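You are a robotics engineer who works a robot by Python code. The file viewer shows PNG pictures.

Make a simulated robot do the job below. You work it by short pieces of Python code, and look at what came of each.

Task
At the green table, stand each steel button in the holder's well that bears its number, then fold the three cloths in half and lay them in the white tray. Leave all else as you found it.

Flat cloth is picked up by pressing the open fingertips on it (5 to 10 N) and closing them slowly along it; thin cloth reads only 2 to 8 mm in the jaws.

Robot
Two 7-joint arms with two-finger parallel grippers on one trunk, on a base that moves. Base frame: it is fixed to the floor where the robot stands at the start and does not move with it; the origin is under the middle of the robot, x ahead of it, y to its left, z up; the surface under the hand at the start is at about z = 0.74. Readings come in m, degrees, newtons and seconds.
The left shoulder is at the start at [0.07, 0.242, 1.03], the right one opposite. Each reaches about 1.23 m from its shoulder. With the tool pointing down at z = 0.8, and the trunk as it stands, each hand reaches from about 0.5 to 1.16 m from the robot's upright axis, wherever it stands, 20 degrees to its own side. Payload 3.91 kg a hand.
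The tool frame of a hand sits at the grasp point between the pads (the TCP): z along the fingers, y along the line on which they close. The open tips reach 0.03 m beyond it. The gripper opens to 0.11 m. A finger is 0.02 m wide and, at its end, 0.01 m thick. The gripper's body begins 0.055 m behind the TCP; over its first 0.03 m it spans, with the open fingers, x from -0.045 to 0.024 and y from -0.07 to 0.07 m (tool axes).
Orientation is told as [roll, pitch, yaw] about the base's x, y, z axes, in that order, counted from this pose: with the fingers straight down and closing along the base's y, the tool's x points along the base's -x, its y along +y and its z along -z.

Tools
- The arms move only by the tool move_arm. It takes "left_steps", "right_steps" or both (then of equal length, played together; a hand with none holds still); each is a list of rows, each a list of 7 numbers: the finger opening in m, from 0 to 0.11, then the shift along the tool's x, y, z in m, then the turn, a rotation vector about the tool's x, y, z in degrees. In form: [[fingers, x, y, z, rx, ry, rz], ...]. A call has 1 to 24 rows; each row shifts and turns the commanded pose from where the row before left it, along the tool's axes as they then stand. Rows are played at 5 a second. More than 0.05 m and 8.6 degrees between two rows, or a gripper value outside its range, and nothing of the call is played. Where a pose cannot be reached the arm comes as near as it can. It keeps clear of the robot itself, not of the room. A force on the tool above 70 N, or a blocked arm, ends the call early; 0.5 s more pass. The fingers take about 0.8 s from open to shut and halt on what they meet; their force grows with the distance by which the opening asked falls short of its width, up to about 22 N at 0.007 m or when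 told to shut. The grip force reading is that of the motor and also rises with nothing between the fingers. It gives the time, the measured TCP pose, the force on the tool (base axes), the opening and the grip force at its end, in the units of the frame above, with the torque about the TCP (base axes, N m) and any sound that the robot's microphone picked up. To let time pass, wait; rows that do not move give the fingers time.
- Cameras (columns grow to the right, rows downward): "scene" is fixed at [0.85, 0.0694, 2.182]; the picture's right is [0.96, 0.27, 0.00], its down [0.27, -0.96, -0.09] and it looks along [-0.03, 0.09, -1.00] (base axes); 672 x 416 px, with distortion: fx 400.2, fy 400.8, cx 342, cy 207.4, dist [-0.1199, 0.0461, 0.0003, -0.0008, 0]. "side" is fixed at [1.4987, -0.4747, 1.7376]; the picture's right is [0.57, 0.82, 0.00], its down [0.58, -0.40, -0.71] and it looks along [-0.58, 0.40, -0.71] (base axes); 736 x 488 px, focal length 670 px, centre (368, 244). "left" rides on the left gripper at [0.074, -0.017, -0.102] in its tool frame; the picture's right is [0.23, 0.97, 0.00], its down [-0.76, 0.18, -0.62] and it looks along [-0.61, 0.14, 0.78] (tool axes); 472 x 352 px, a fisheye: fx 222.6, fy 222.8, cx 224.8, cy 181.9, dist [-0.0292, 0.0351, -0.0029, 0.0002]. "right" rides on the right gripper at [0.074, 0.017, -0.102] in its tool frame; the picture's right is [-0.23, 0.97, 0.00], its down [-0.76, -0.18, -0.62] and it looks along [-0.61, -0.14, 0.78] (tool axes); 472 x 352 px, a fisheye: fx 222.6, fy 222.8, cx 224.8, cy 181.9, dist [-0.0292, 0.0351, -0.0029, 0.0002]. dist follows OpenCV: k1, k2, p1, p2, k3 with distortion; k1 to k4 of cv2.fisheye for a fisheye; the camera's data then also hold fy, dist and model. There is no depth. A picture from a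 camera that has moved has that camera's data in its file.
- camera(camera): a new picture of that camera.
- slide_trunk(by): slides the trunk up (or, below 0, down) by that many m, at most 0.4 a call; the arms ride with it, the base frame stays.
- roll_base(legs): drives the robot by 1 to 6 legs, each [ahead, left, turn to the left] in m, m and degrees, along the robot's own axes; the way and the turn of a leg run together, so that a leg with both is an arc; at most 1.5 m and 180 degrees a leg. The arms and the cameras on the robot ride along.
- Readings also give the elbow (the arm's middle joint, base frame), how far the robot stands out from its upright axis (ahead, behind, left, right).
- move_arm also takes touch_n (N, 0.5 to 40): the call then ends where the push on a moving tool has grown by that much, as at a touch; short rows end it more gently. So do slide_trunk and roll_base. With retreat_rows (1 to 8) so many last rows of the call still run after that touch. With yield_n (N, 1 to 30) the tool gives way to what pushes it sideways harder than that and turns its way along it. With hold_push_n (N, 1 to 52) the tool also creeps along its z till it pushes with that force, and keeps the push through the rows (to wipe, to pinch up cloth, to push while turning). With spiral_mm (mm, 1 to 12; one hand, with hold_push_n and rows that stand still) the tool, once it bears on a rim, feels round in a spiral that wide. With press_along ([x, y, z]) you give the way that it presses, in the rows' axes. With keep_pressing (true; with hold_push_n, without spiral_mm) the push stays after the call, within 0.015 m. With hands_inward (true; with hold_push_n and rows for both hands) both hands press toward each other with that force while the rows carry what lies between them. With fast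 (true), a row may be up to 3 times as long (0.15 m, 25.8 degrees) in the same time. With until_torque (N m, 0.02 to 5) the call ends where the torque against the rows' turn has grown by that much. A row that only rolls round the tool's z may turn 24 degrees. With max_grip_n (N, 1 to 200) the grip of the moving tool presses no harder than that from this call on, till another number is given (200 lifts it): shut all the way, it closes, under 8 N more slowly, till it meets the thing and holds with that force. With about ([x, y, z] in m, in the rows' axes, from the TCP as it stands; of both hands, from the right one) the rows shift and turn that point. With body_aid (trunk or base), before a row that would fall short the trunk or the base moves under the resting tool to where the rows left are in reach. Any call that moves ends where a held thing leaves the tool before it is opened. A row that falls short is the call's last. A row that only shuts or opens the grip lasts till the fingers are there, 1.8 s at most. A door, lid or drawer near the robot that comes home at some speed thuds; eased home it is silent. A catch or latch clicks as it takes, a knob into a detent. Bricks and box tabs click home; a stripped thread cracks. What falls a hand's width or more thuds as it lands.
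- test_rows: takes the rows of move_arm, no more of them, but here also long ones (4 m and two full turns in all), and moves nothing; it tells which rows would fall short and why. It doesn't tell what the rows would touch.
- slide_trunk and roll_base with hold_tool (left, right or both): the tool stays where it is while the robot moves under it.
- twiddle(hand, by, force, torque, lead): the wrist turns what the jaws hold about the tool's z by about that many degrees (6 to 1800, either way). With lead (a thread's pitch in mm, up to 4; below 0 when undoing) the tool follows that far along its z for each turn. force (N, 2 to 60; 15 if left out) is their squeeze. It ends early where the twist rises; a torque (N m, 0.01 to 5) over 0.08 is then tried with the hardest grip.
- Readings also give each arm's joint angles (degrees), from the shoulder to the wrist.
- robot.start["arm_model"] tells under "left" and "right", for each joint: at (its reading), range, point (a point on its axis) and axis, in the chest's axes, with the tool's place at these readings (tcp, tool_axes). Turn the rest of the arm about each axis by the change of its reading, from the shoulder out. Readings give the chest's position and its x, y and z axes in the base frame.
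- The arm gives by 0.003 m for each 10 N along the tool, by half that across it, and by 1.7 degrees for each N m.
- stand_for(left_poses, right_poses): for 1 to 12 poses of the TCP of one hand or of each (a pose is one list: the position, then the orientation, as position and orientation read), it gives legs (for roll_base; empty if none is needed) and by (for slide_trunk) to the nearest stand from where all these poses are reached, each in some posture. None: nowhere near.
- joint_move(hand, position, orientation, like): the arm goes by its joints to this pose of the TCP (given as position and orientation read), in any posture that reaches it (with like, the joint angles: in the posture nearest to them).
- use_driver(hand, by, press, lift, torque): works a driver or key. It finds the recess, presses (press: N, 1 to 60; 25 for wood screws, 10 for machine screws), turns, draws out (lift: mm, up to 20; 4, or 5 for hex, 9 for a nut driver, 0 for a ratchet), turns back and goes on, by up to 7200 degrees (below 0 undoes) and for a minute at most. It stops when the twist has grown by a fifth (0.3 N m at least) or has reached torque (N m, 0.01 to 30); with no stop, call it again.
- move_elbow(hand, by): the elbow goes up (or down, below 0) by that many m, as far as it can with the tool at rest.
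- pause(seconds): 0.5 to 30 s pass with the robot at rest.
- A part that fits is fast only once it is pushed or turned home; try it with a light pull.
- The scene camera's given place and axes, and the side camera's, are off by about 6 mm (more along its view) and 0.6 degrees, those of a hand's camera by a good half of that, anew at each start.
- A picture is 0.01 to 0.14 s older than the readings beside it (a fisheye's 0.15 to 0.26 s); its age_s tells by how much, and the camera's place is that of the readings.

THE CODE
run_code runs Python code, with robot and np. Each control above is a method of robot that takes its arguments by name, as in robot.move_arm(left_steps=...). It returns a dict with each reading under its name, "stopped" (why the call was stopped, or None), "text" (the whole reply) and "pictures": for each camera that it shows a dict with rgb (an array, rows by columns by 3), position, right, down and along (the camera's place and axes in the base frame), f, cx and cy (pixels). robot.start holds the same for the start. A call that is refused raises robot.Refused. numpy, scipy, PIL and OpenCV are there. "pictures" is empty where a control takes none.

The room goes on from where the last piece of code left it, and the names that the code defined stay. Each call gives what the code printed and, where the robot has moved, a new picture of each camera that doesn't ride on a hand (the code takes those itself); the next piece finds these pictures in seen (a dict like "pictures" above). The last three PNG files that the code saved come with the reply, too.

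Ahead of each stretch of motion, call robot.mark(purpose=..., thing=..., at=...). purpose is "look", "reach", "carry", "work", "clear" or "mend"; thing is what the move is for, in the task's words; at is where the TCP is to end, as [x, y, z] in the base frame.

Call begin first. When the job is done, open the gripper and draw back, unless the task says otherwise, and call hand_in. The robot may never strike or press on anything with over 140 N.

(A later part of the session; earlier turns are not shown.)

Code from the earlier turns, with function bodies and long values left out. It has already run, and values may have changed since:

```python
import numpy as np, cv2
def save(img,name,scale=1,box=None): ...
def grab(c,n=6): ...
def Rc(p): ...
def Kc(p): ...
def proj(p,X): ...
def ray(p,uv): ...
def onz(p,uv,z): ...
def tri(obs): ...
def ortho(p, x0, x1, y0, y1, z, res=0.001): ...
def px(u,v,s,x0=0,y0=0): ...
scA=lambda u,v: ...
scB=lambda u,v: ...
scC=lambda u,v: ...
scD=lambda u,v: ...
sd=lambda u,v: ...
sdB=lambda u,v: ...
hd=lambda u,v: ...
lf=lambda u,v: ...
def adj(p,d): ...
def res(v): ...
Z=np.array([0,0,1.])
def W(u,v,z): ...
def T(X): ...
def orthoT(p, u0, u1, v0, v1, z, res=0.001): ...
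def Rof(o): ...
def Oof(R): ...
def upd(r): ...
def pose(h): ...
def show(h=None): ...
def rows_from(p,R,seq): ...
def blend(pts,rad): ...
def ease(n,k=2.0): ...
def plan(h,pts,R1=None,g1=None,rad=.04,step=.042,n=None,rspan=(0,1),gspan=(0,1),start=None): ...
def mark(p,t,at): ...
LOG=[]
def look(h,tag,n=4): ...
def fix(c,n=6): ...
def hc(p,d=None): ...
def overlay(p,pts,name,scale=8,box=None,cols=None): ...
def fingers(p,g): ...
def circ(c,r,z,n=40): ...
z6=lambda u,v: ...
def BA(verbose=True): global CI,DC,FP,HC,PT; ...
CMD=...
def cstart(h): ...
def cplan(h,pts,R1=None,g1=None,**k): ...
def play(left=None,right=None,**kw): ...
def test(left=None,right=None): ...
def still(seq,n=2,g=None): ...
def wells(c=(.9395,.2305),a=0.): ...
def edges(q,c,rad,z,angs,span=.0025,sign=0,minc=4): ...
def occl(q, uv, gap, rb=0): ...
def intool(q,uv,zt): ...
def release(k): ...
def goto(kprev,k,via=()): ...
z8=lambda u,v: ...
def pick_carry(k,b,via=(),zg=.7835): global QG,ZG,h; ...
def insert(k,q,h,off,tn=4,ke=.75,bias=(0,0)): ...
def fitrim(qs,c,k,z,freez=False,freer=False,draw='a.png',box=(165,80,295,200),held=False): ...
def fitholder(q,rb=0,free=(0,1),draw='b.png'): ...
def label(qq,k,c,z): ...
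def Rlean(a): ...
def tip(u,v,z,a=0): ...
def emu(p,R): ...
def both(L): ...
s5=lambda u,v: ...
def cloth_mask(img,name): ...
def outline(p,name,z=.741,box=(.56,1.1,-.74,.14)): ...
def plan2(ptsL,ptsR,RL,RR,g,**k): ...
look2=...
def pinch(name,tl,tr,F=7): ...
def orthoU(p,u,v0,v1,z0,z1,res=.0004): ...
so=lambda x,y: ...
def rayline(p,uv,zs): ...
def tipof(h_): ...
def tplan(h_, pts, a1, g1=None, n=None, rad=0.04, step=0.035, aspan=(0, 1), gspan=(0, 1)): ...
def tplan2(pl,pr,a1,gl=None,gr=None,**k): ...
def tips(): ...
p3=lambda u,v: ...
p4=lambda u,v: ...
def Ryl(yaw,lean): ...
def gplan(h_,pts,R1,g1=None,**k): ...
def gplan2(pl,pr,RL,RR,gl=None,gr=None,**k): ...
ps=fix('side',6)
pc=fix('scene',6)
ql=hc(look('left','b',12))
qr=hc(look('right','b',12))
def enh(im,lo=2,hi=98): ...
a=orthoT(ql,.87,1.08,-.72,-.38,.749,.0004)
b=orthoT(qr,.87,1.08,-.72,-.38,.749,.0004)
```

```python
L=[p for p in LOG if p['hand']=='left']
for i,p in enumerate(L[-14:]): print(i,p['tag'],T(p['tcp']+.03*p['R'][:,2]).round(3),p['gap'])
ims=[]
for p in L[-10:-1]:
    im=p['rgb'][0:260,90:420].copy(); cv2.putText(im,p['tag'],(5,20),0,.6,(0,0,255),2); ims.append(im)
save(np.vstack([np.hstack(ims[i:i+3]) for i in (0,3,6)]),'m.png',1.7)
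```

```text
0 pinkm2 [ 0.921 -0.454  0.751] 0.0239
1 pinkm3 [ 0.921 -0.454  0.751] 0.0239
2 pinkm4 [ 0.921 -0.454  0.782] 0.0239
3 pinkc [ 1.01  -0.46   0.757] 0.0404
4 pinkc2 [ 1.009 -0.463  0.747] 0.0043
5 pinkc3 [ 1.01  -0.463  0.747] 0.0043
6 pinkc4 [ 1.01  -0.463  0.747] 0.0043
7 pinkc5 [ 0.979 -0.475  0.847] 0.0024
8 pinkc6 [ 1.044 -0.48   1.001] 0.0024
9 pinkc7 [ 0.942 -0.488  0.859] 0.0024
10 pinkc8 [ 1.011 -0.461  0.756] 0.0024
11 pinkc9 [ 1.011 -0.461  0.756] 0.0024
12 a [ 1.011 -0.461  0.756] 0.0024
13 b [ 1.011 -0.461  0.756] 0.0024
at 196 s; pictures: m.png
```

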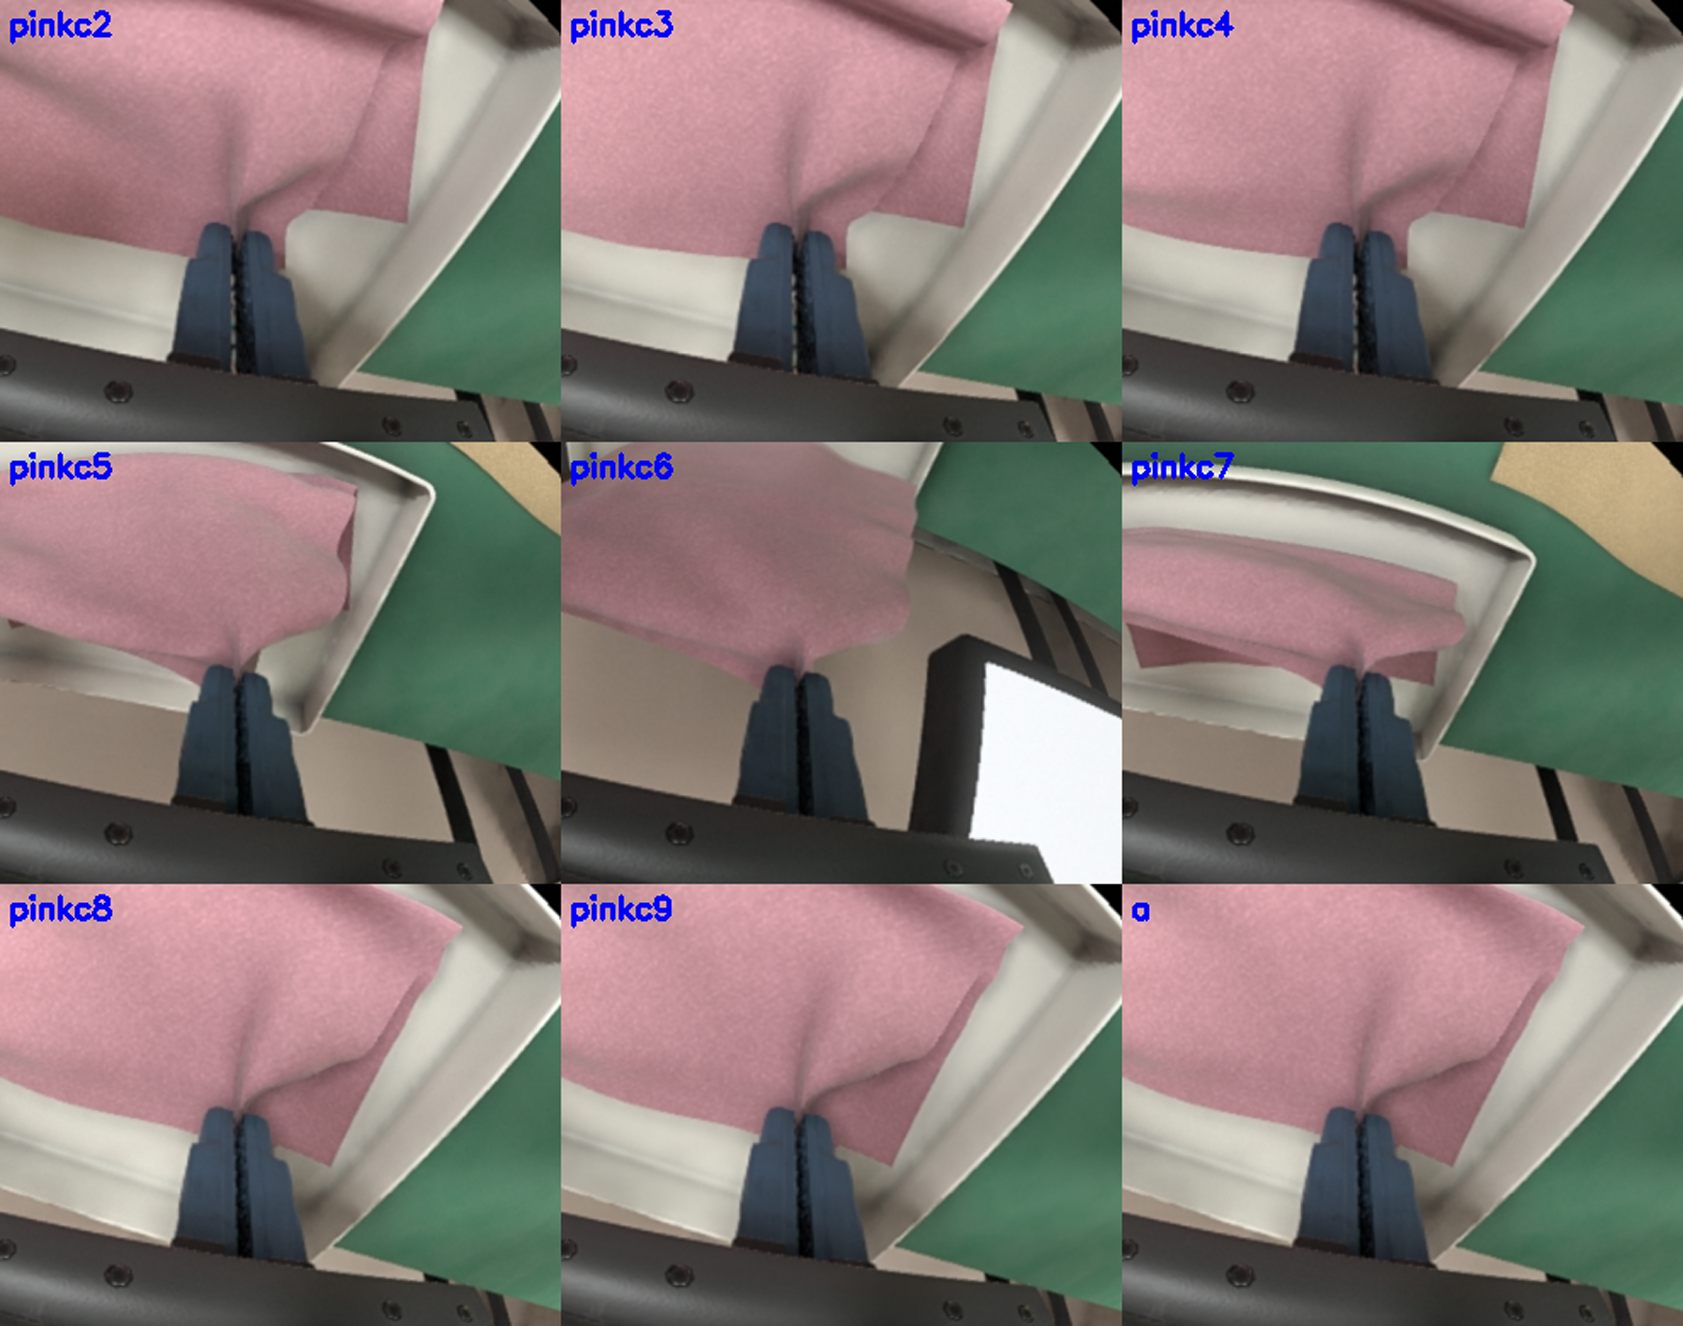

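```python
Rr=[p for p in LOG if p['hand']=='right']
tp=lambda p:T(p['tcp']+.03*p['R'][:,2])
for p in L[-11:]:
    q=[r for r in Rr if r['tag']==p['tag']]
    if q: print(p['tag'],tp(p).round(3),tp(q[-1]).round(3),np.linalg.norm(tp(p)-tp(q[-1])).round(4),p['gap'],q[-1]['gap'])
pc_=[p for p in L if p['tag']=='pinkc'][0]; p2=[p for p in L if p['tag']=='pinkc4'][0]
a=orthoT(hc(pc_),.93,1.07,-.54,-.39,.747,.0003); b=orthoT(hc(p2),.93,1.07,-.54,-.39,.747,.0003); c=orthoT(ql,.93,1.07,-.54,-.39,.747,.0003)
save(np.hstack([a,b,c]),'o.png')
r0=[p for p in Rr if p['tag']=='pinkc'][0]; r2=[p for p in Rr if p['tag']=='pinkc4'][0]
a=orthoT(hc(r0),.93,1.07,-.72,-.57,.747,.0003); b=orthoT(hc(r2),.93,1.07,-.72,-.57,.747,.0003); c=orthoT(qr,.93,1.07,-.72,-.57,.747,.0003)
save(np.hstack([a,b,c]),'o2.png')
save(enh(ps['rgb'][370:470,380:500]),'s.png',8)
show()
```

```text
pinkc [ 1.01  -0.46   0.757] [ 0.928 -0.663  0.751] 0.2187 0.0404 0.0091
pinkc2 [ 1.009 -0.463  0.747] [ 0.928 -0.663  0.751] 0.2154 0.0043 0.0091
pinkc3 [ 1.01  -0.463  0.747] [ 1.    -0.668  0.763] 0.2062 0.0043 0.0341
pinkc4 [ 1.01  -0.463  0.747] [ 1.003 -0.66   0.746] 0.1971 0.0043 0.0027
pinkc5 [ 0.979 -0.475  0.847] [ 0.969 -0.668  0.822] 0.195 0.0024 0.0026
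pinkc6 [ 1.044 -0.48   1.001] [ 1.035 -0.674  0.975] 0.1956 0.0024 0.0026
pinkc7 [ 0.942 -0.488  0.859] [ 0.929 -0.682  0.842] 0.1948 0.0024 0.0026
pinkc8 [ 1.011 -0.461  0.756] [ 1.012 -0.658  0.753] 0.1966 0.0024 0.0026
a [ 1.011 -0.461  0.756] [ 1.012 -0.658  0.753] 0.1966 0.0024 0.0026
b [ 1.011 -0.461  0.756] [ 1.012 -0.658  0.753] 0.1966 0.0024 0.0026
left T [ 1.0054 -0.4612  0.7857] o [-1.3, -9.9, 32.2] gap 0.0024 gf 22.7 F [-0.5, 0.0, -0.2] tq [0.0, -0.05, -0.03] el [0.671, 0.249, 0.926]
right T [ 1.0116 -0.6574  0.7834] o [0.1, -0.2, -49.0] gap 0.0026 gf 5.1 F [-0.3, -0.1, -0.3] tq [0.01, -0.05, 0.02] el [0.919, -0.648, 1.03]
  t 195.7 stopped None
at 196 s; pictures: o.png, o2.png, s.png
```

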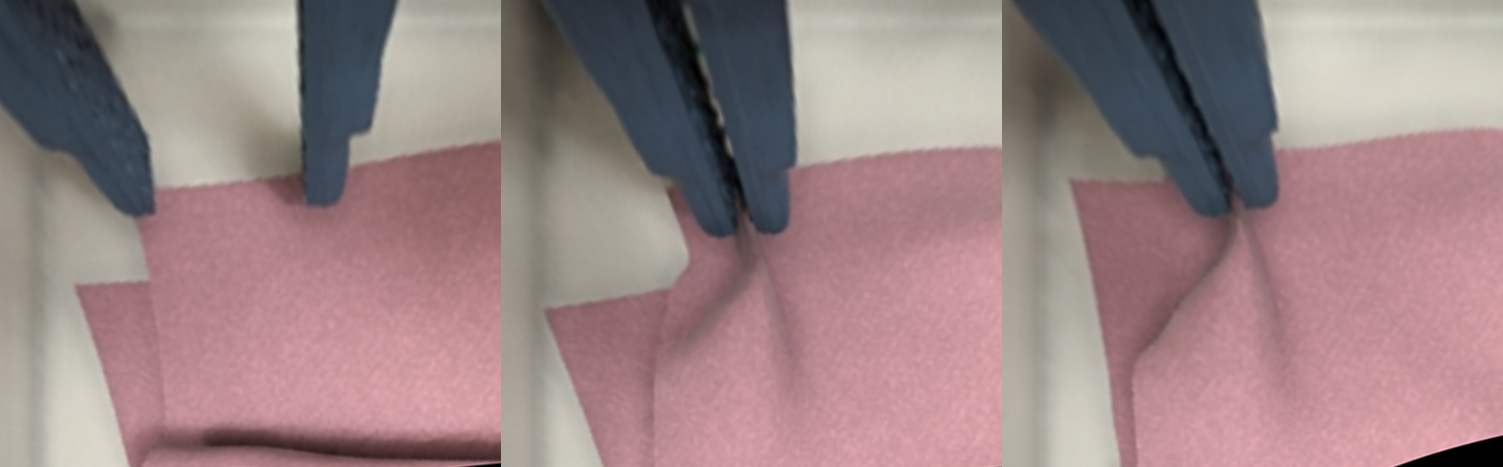

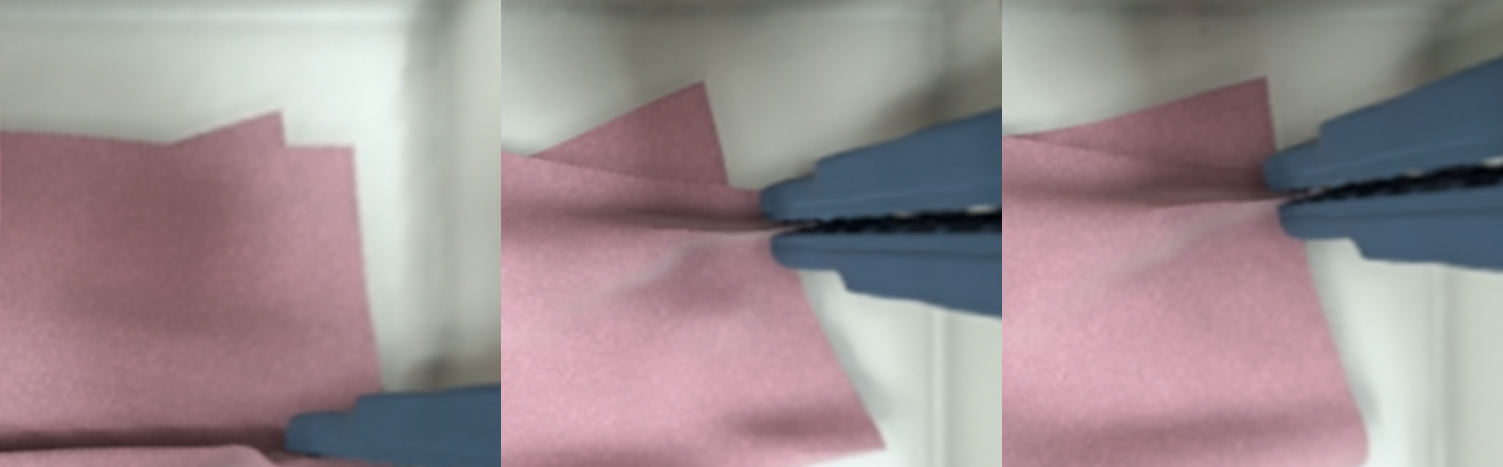

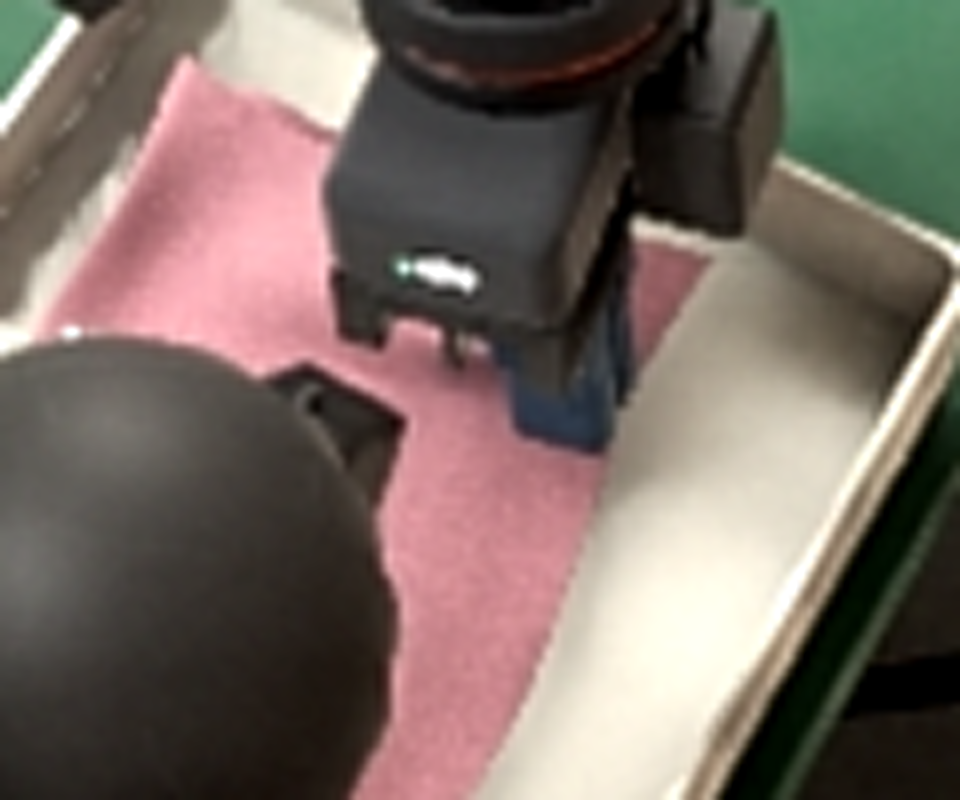

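```python
RL0=CMD['left'][1]
print(T(CMD['left'][0]+.03*RL0[:,2]))
mark('mend','pink cloth',W(1.002,-.461,.806))
s=still(gplan('left',[(1.007,-.461,.779)],RL0,0.,n=3),3)
play(s); show('left'); tips()
ql=hc(look('left','c',10))
save(enh(ql['rgb'][10:220,150:390]),'l.png',4)
ps=fix('side',8); save(enh(ps['rgb'][370:470,400:520]),'s.png',8)
```

```text
[ 1.01141537 -0.46163288  0.759     ]
left T [ 1.001  -0.4607  0.8058] o [-1.3, -9.9, 32.2] gap 0.0024 gf 21.8 F [-0.4, 0.3, -0.7] tq [-0.03, -0.07, -0.03] el [0.671, 0.253, 0.939]
  t 197.1 stopped None
left tip [ 1.0062 -0.4605  0.7763]
right tip [ 1.0116 -0.6575  0.7532]
at 197 s; pictures: scene, side, l.png, s.png
```

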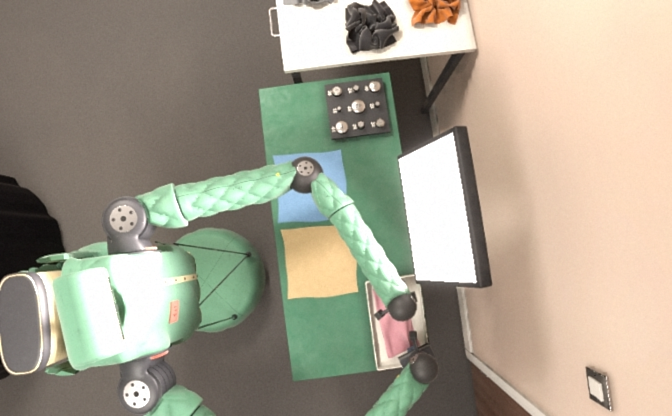

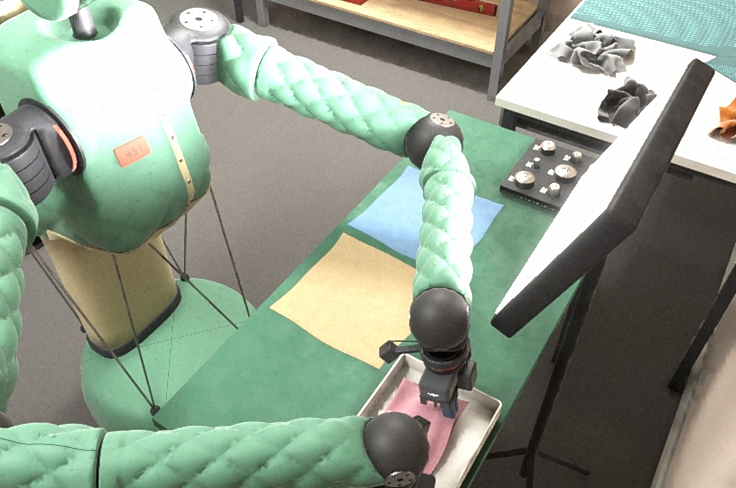

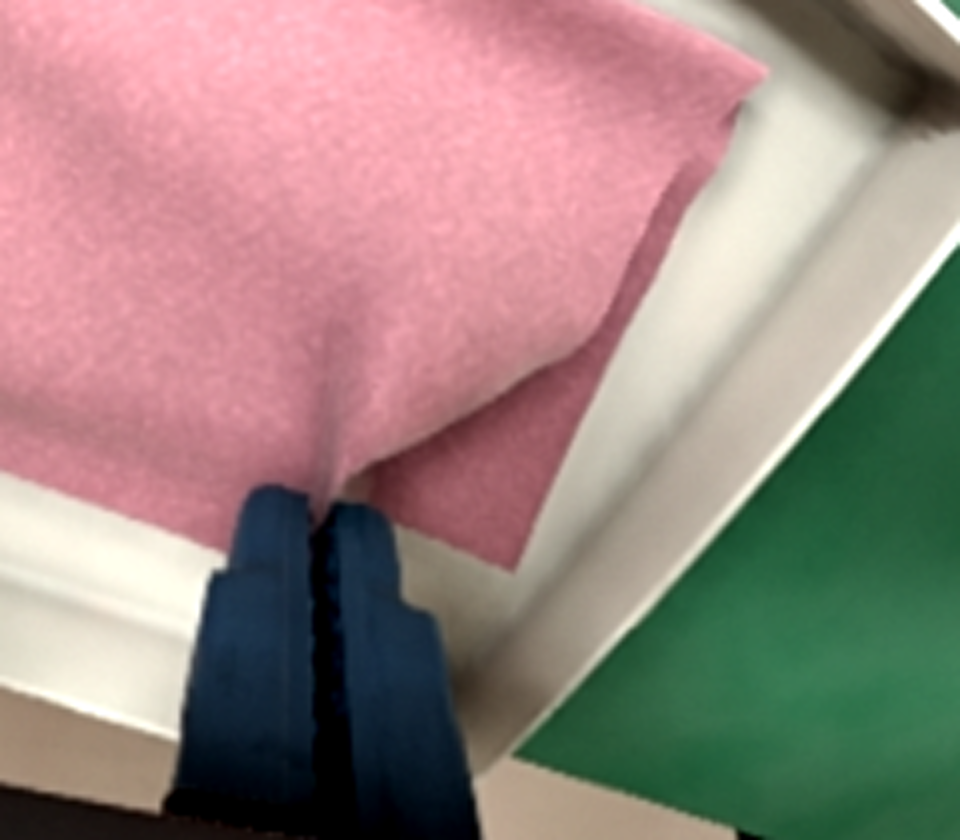

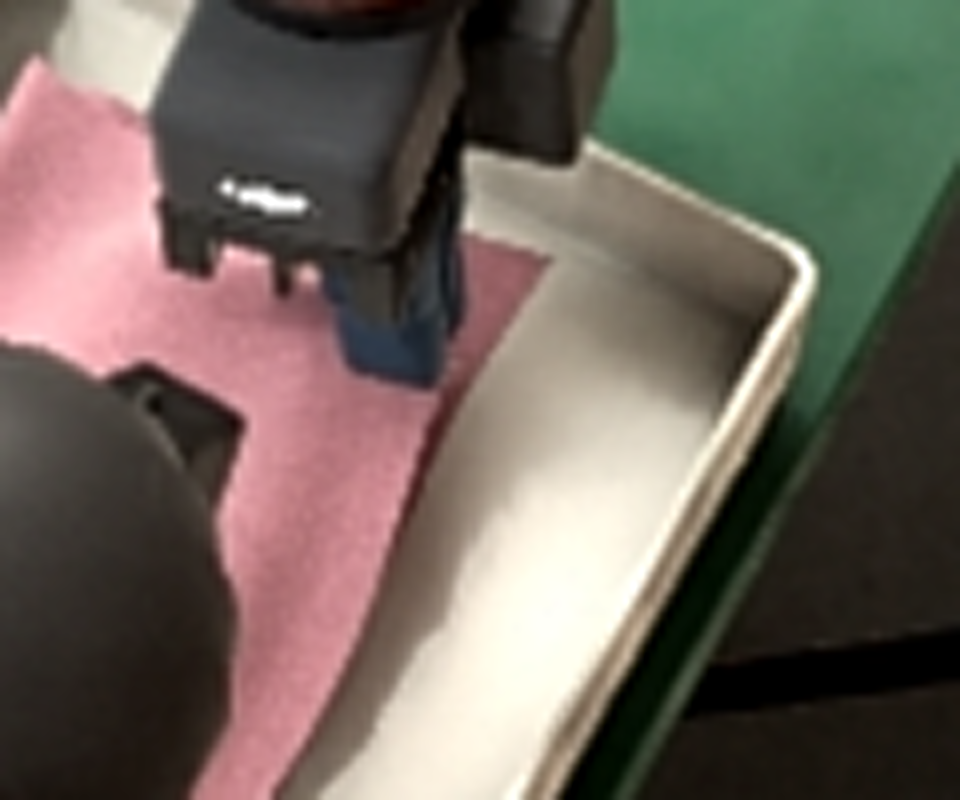

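```python
mark('mend','pink cloth',W(1.002,-.486,.782))
s=still(gplan('left',[(1.010,-.463,.775),(1.009,-.476,.766),(1.007,-.487,.7555)],RL0,0.,n=6,rad=.005),3)
play(s); show('left'); tips()
ql=hc(look('left','d',10))
save(enh(ql['rgb'][10:220,150:390]),'l.png',4)
save(orthoT(ql,.87,1.08,-.72,-.38,.749,.0004),'o.png')
```

```text
left T [ 1.0008 -0.4861  0.7823] o [-1.3, -9.9, 32.2] gap 0.0024 gf 21.7 F [-0.8, 0.4, -0.4] tq [-0.03, -0.12, -0.03] el [0.681, 0.232, 0.927]
  t 199.0 stopped None
left tip [ 1.006  -0.486   0.7528]
right tip [ 1.0117 -0.6576  0.7532]
at 199 s; pictures: scene, side, l.png, o.png
```

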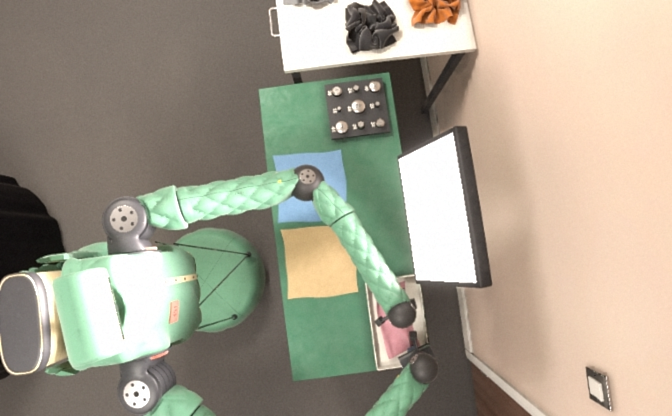

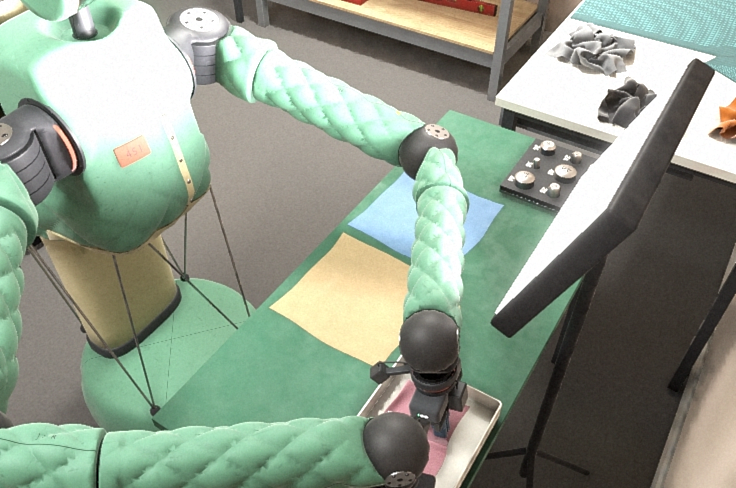

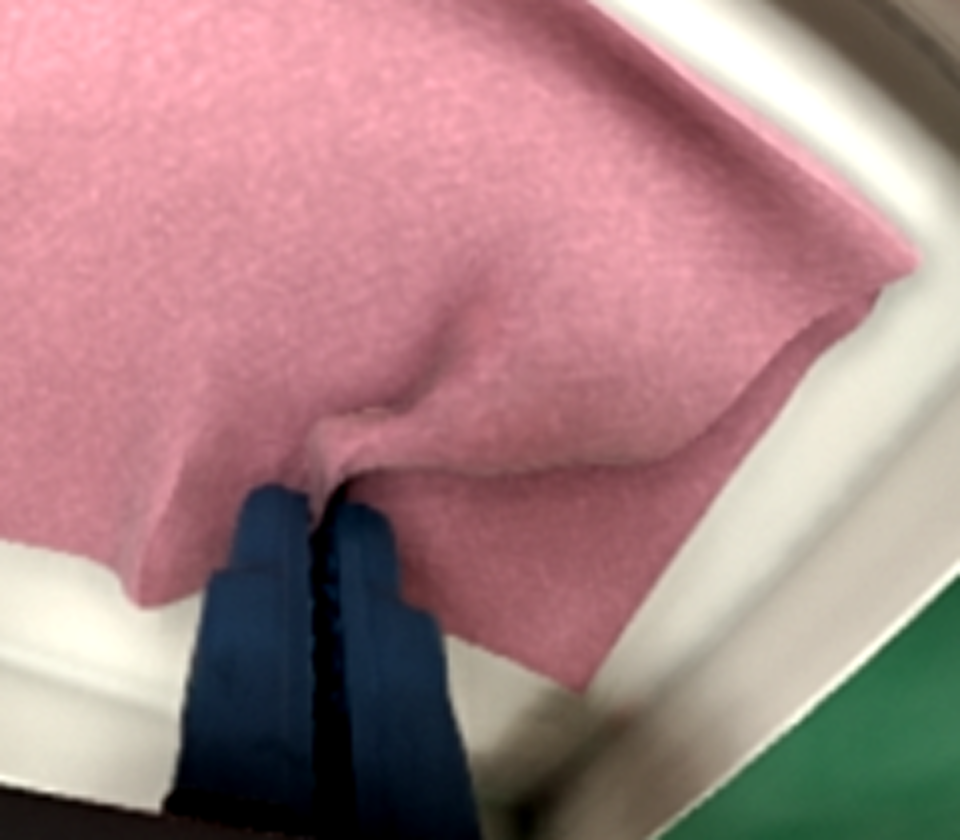

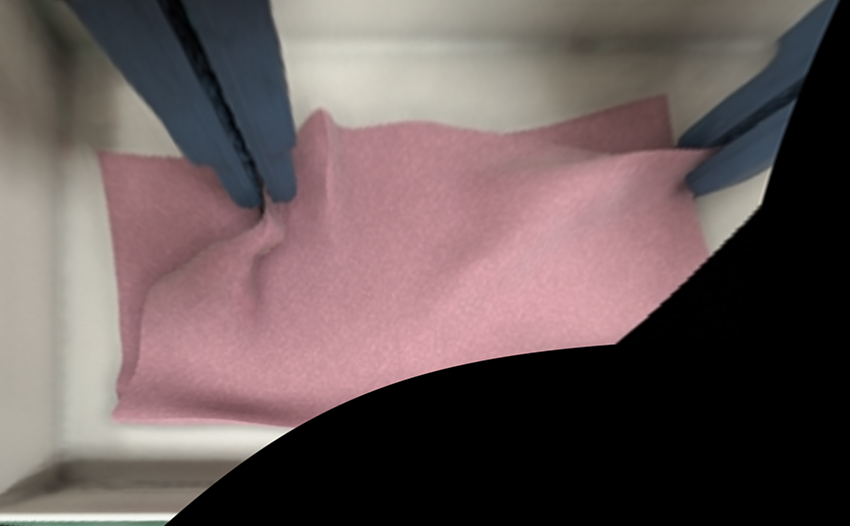

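```python
ql=hc(look('left','e',30))
im=ql['rgb'][95:195,205:335].astype(float)
g=im[...,0]
m=(im[...,0]>im[...,2]+10)&(im[...,0]>im[...,1]+20)
lo,hi=np.percentile(g[m],1),np.percentile(g[m],85)
gg=np.clip((g-lo)/(hi-lo)*255,0,255).astype(np.uint8)
save(np.dstack([gg]*3),'l.png',9)
ps=fix('side',12); save(enh(ps['rgb'][380:470,400:510]),'s.png',8)
qr=hc(look('right','e',12)); save(qr['rgb'],'r.png',2)
```

```text
at 199 s; pictures: l.png, s.png, r.png
```

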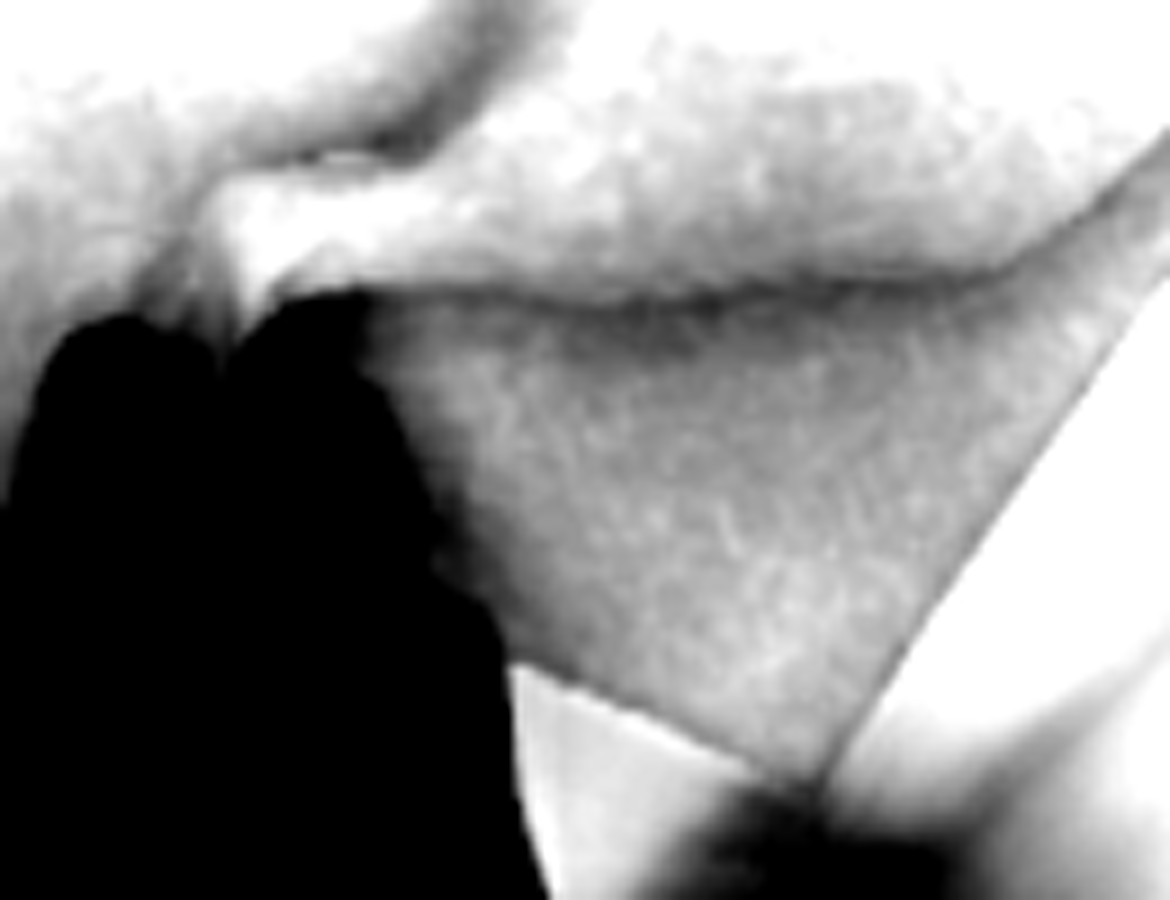

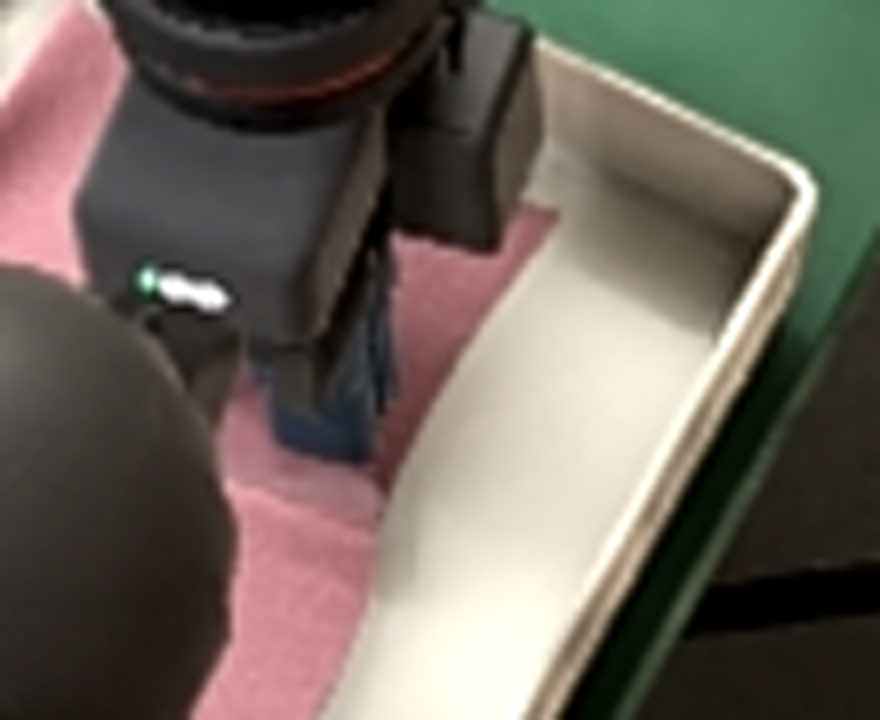

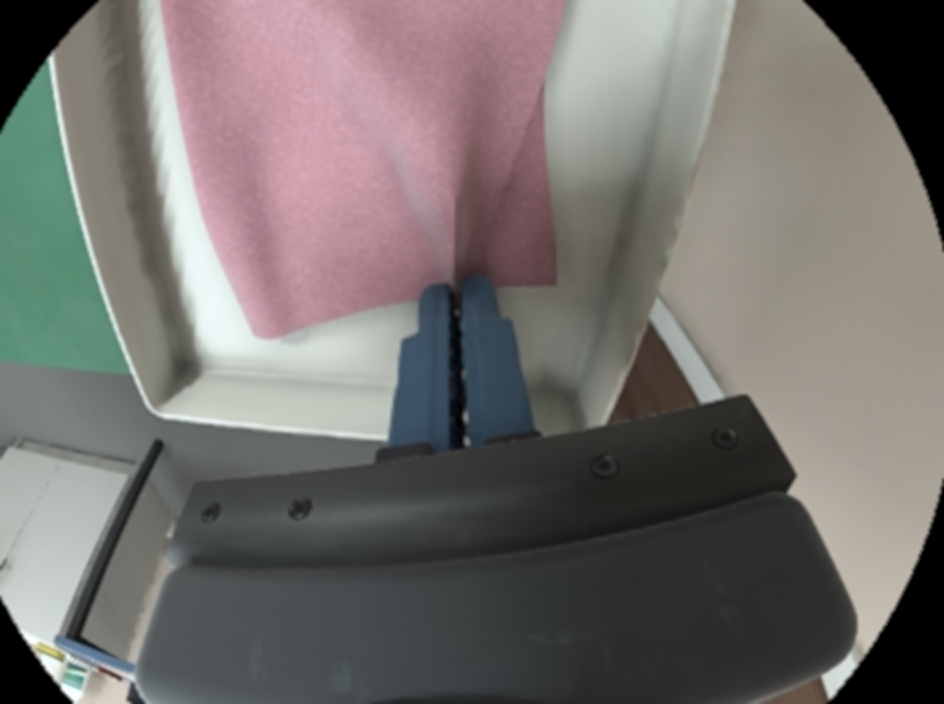

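```python
mark('mend','pink cloth',W(1.003,-.459,.807))
s=gplan('left',[(1.008,-.476,.772),(1.009,-.4595,.780)],RL0,0.,n=4,rad=.01)
s=still(still(s,2),4,.04)
play(s); show('left'); tips()
ql=hc(look('left','f',10))
save(enh(ql['rgb'][10:220,150:390]),'l.png',4)
save(orthoT(ql,.87,1.08,-.72,-.38,.749,.0004),'o.png')
```

```text
left T [ 1.0029 -0.4592  0.8067] o [-1.3, -9.8, 32.2] gap 0.0404 gf 0.0 F [-0.5, 0.3, -0.6] tq [-0.03, -0.07, -0.02] el [0.671, 0.254, 0.94]
  t 201.3 stopped None
left tip [ 1.008  -0.459   0.7771]
right tip [ 1.0117 -0.6576  0.7532]
at 201 s; pictures: scene, side, l.png, o.png
```

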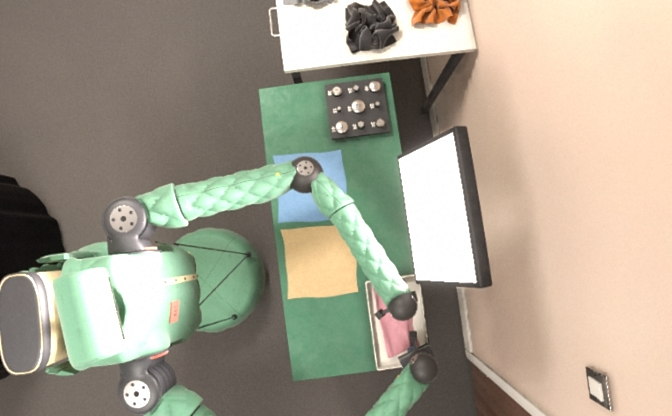

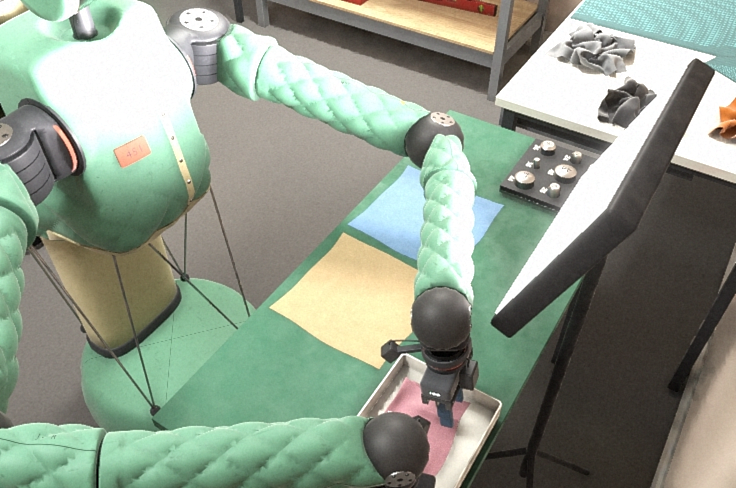

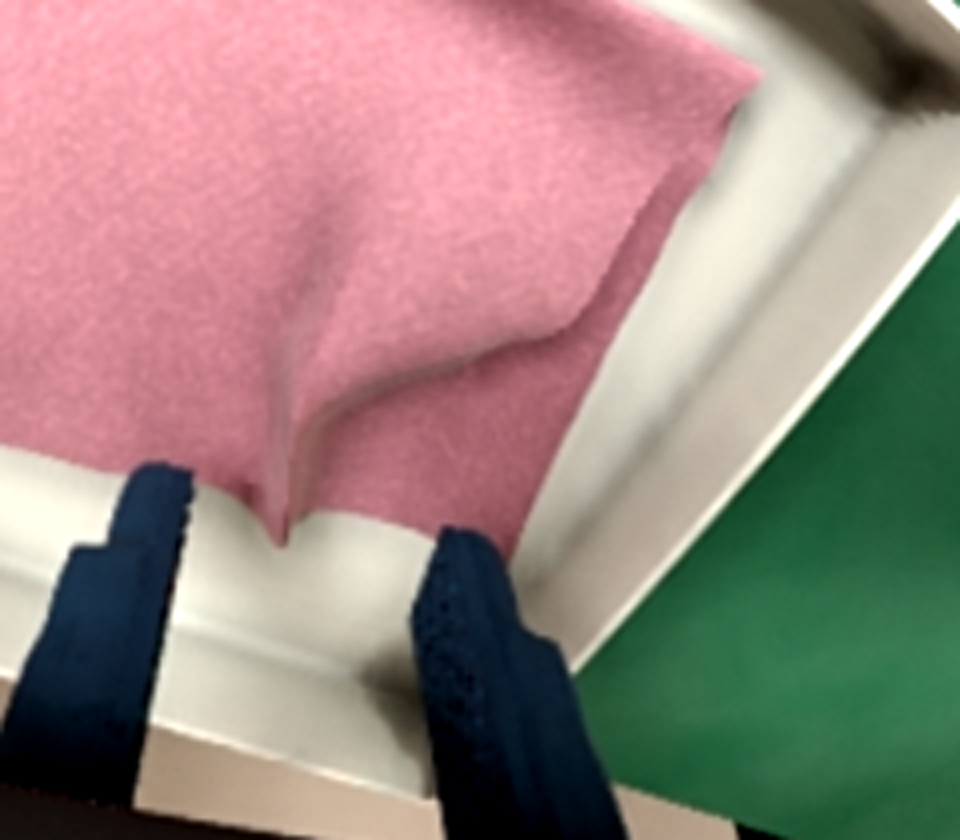

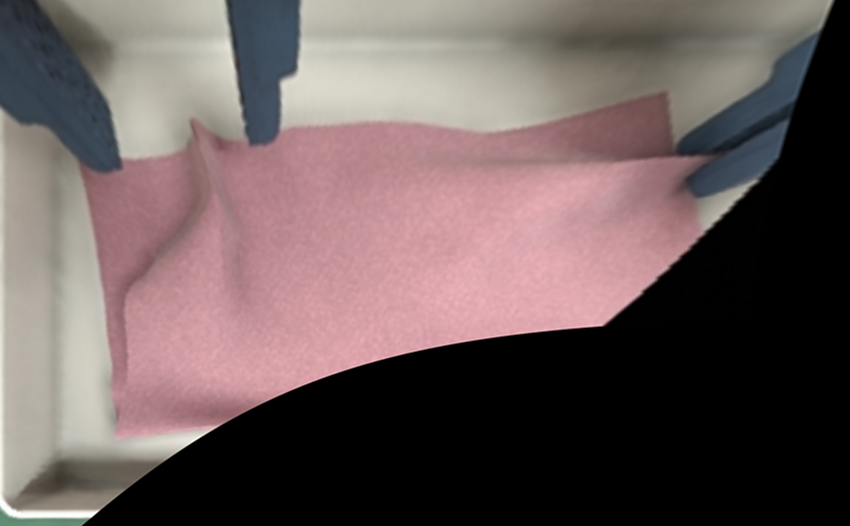

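```python
ql=hc(look('left','g',30))
im=ql['rgb'][70:170,180:310].astype(float)
g=im[...,0]
m=(im[...,0]>im[...,2]+10)&(im[...,0]>im[...,1]+20)
lo,hi=np.percentile(g[m],.5),np.percentile(g[m],95)
gg=np.clip((im-lo*np.array([1,.55,.62]))/((hi-lo)*np.array([1,.9,.9]))*255,0,255).astype(np.uint8)
save(gg,'l.png',9)
ps=fix('side',30); save(enh(ps['rgb'][390:450,415:485]),'s.png',14)
pc=fix('scene',20); save(enh(pc['rgb'][270:380,355:440]),'c.png',9)
```

```text
at 201 s; pictures: l.png, s.png, c.png
```

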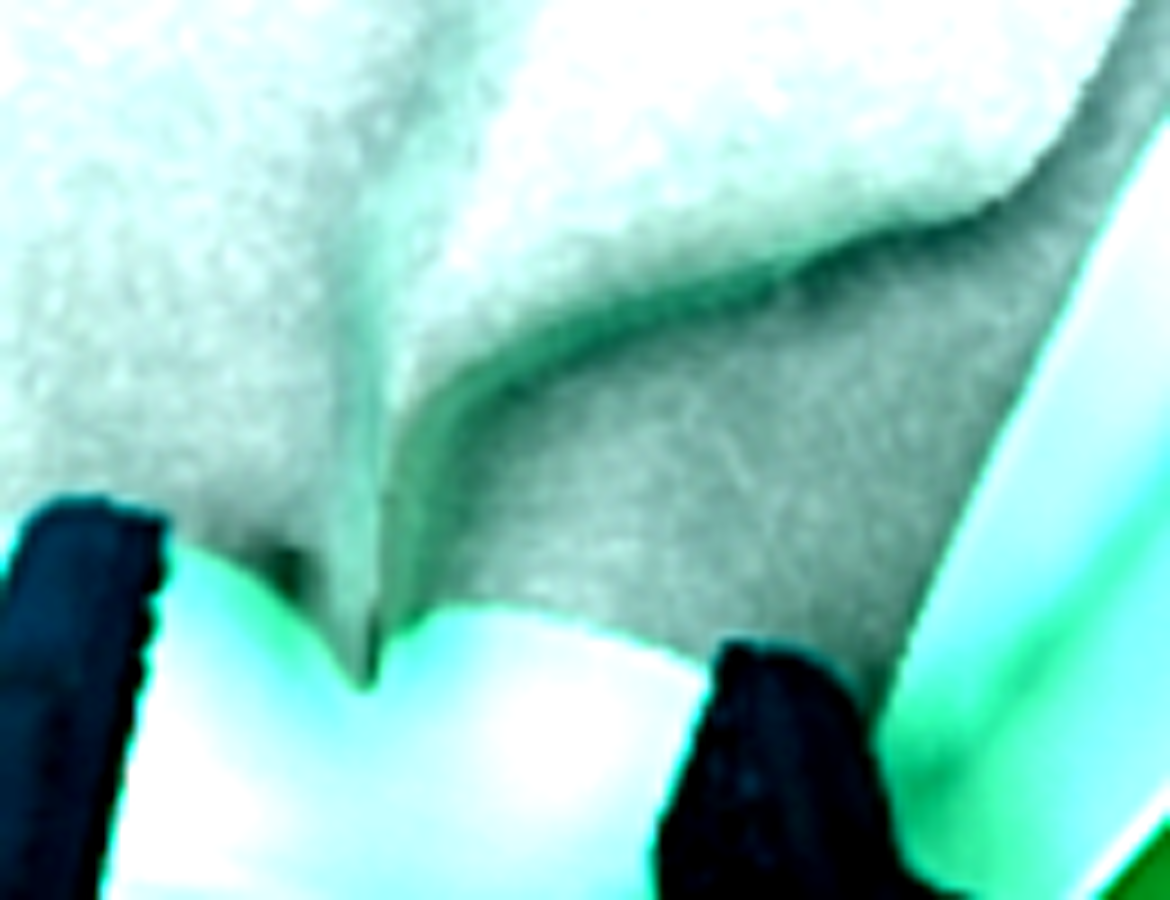

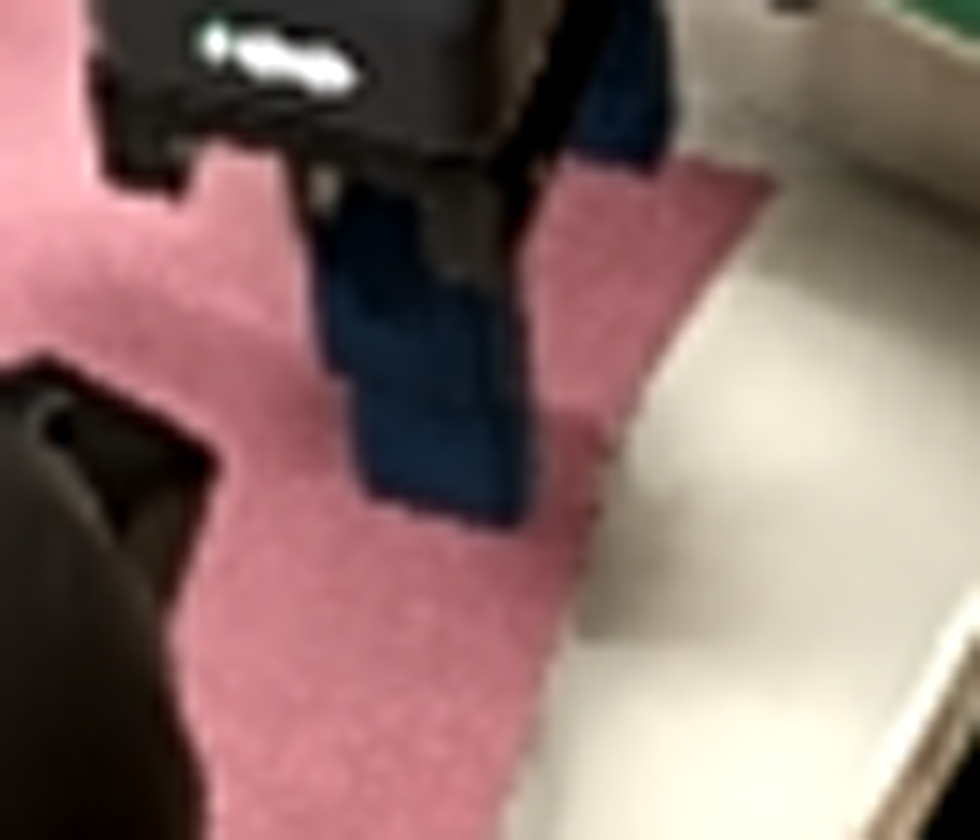

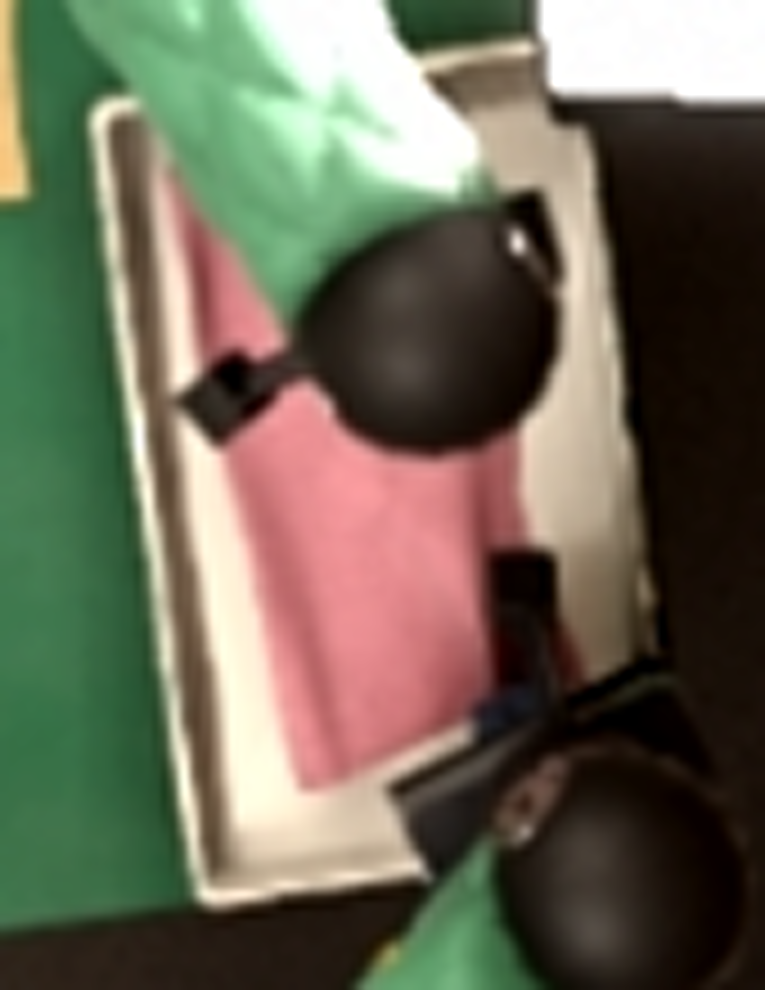

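```python
p0,R0=CMD['right']; yv=R0[:,1]; print('y in T',T(yv).round(3))
mark('work','pink cloth',p0+.014*yv-.005*Z)
gs=[0,0,0,.012,.018,.024,.031,.031,.031]
sh=[0,0,0,.001,.005,.008,.011,.014,.014]
r=play(right=[(p0+s_*yv,R0,g) for g,s_ in zip(gs,sh)],hold_push_n=5,keep_pressing=True); show(); tips()
ql,qr=look2('h')
save(enh(qr['rgb'][20:220,130:360]),'r.png',4)
save(np.vstack([orthoT(ql,.87,1.08,-.72,-.38,.749,.0004),orthoT(qr,.87,1.08,-.72,-.38,.749,.0004)]),'o.png')
```

```text
y in T [ 0.949  0.315 -0.   ]
left T [ 1.0029 -0.4592  0.8067] o [-1.3, -9.8, 32.2] gap 0.0404 gf 0.2 F [-0.5, 0.3, -0.6] tq [-0.02, -0.07, -0.02] el [0.671, 0.253, 0.94]
right T [ 1.0254 -0.6531  0.78  ] o [0.0, 0.0, -49.0] gap 0.0308 gf 0.1 F [-0.2, -0.1, -0.7] tq [0.01, -0.05, 0.02] el [0.923, -0.634, 1.031]
  t 203.4 stopped None
left tip [ 1.008  -0.459   0.7771]
right tip [ 1.0254 -0.6531  0.75  ]
at 203 s; pictures: scene, side, r.png, o.png
```

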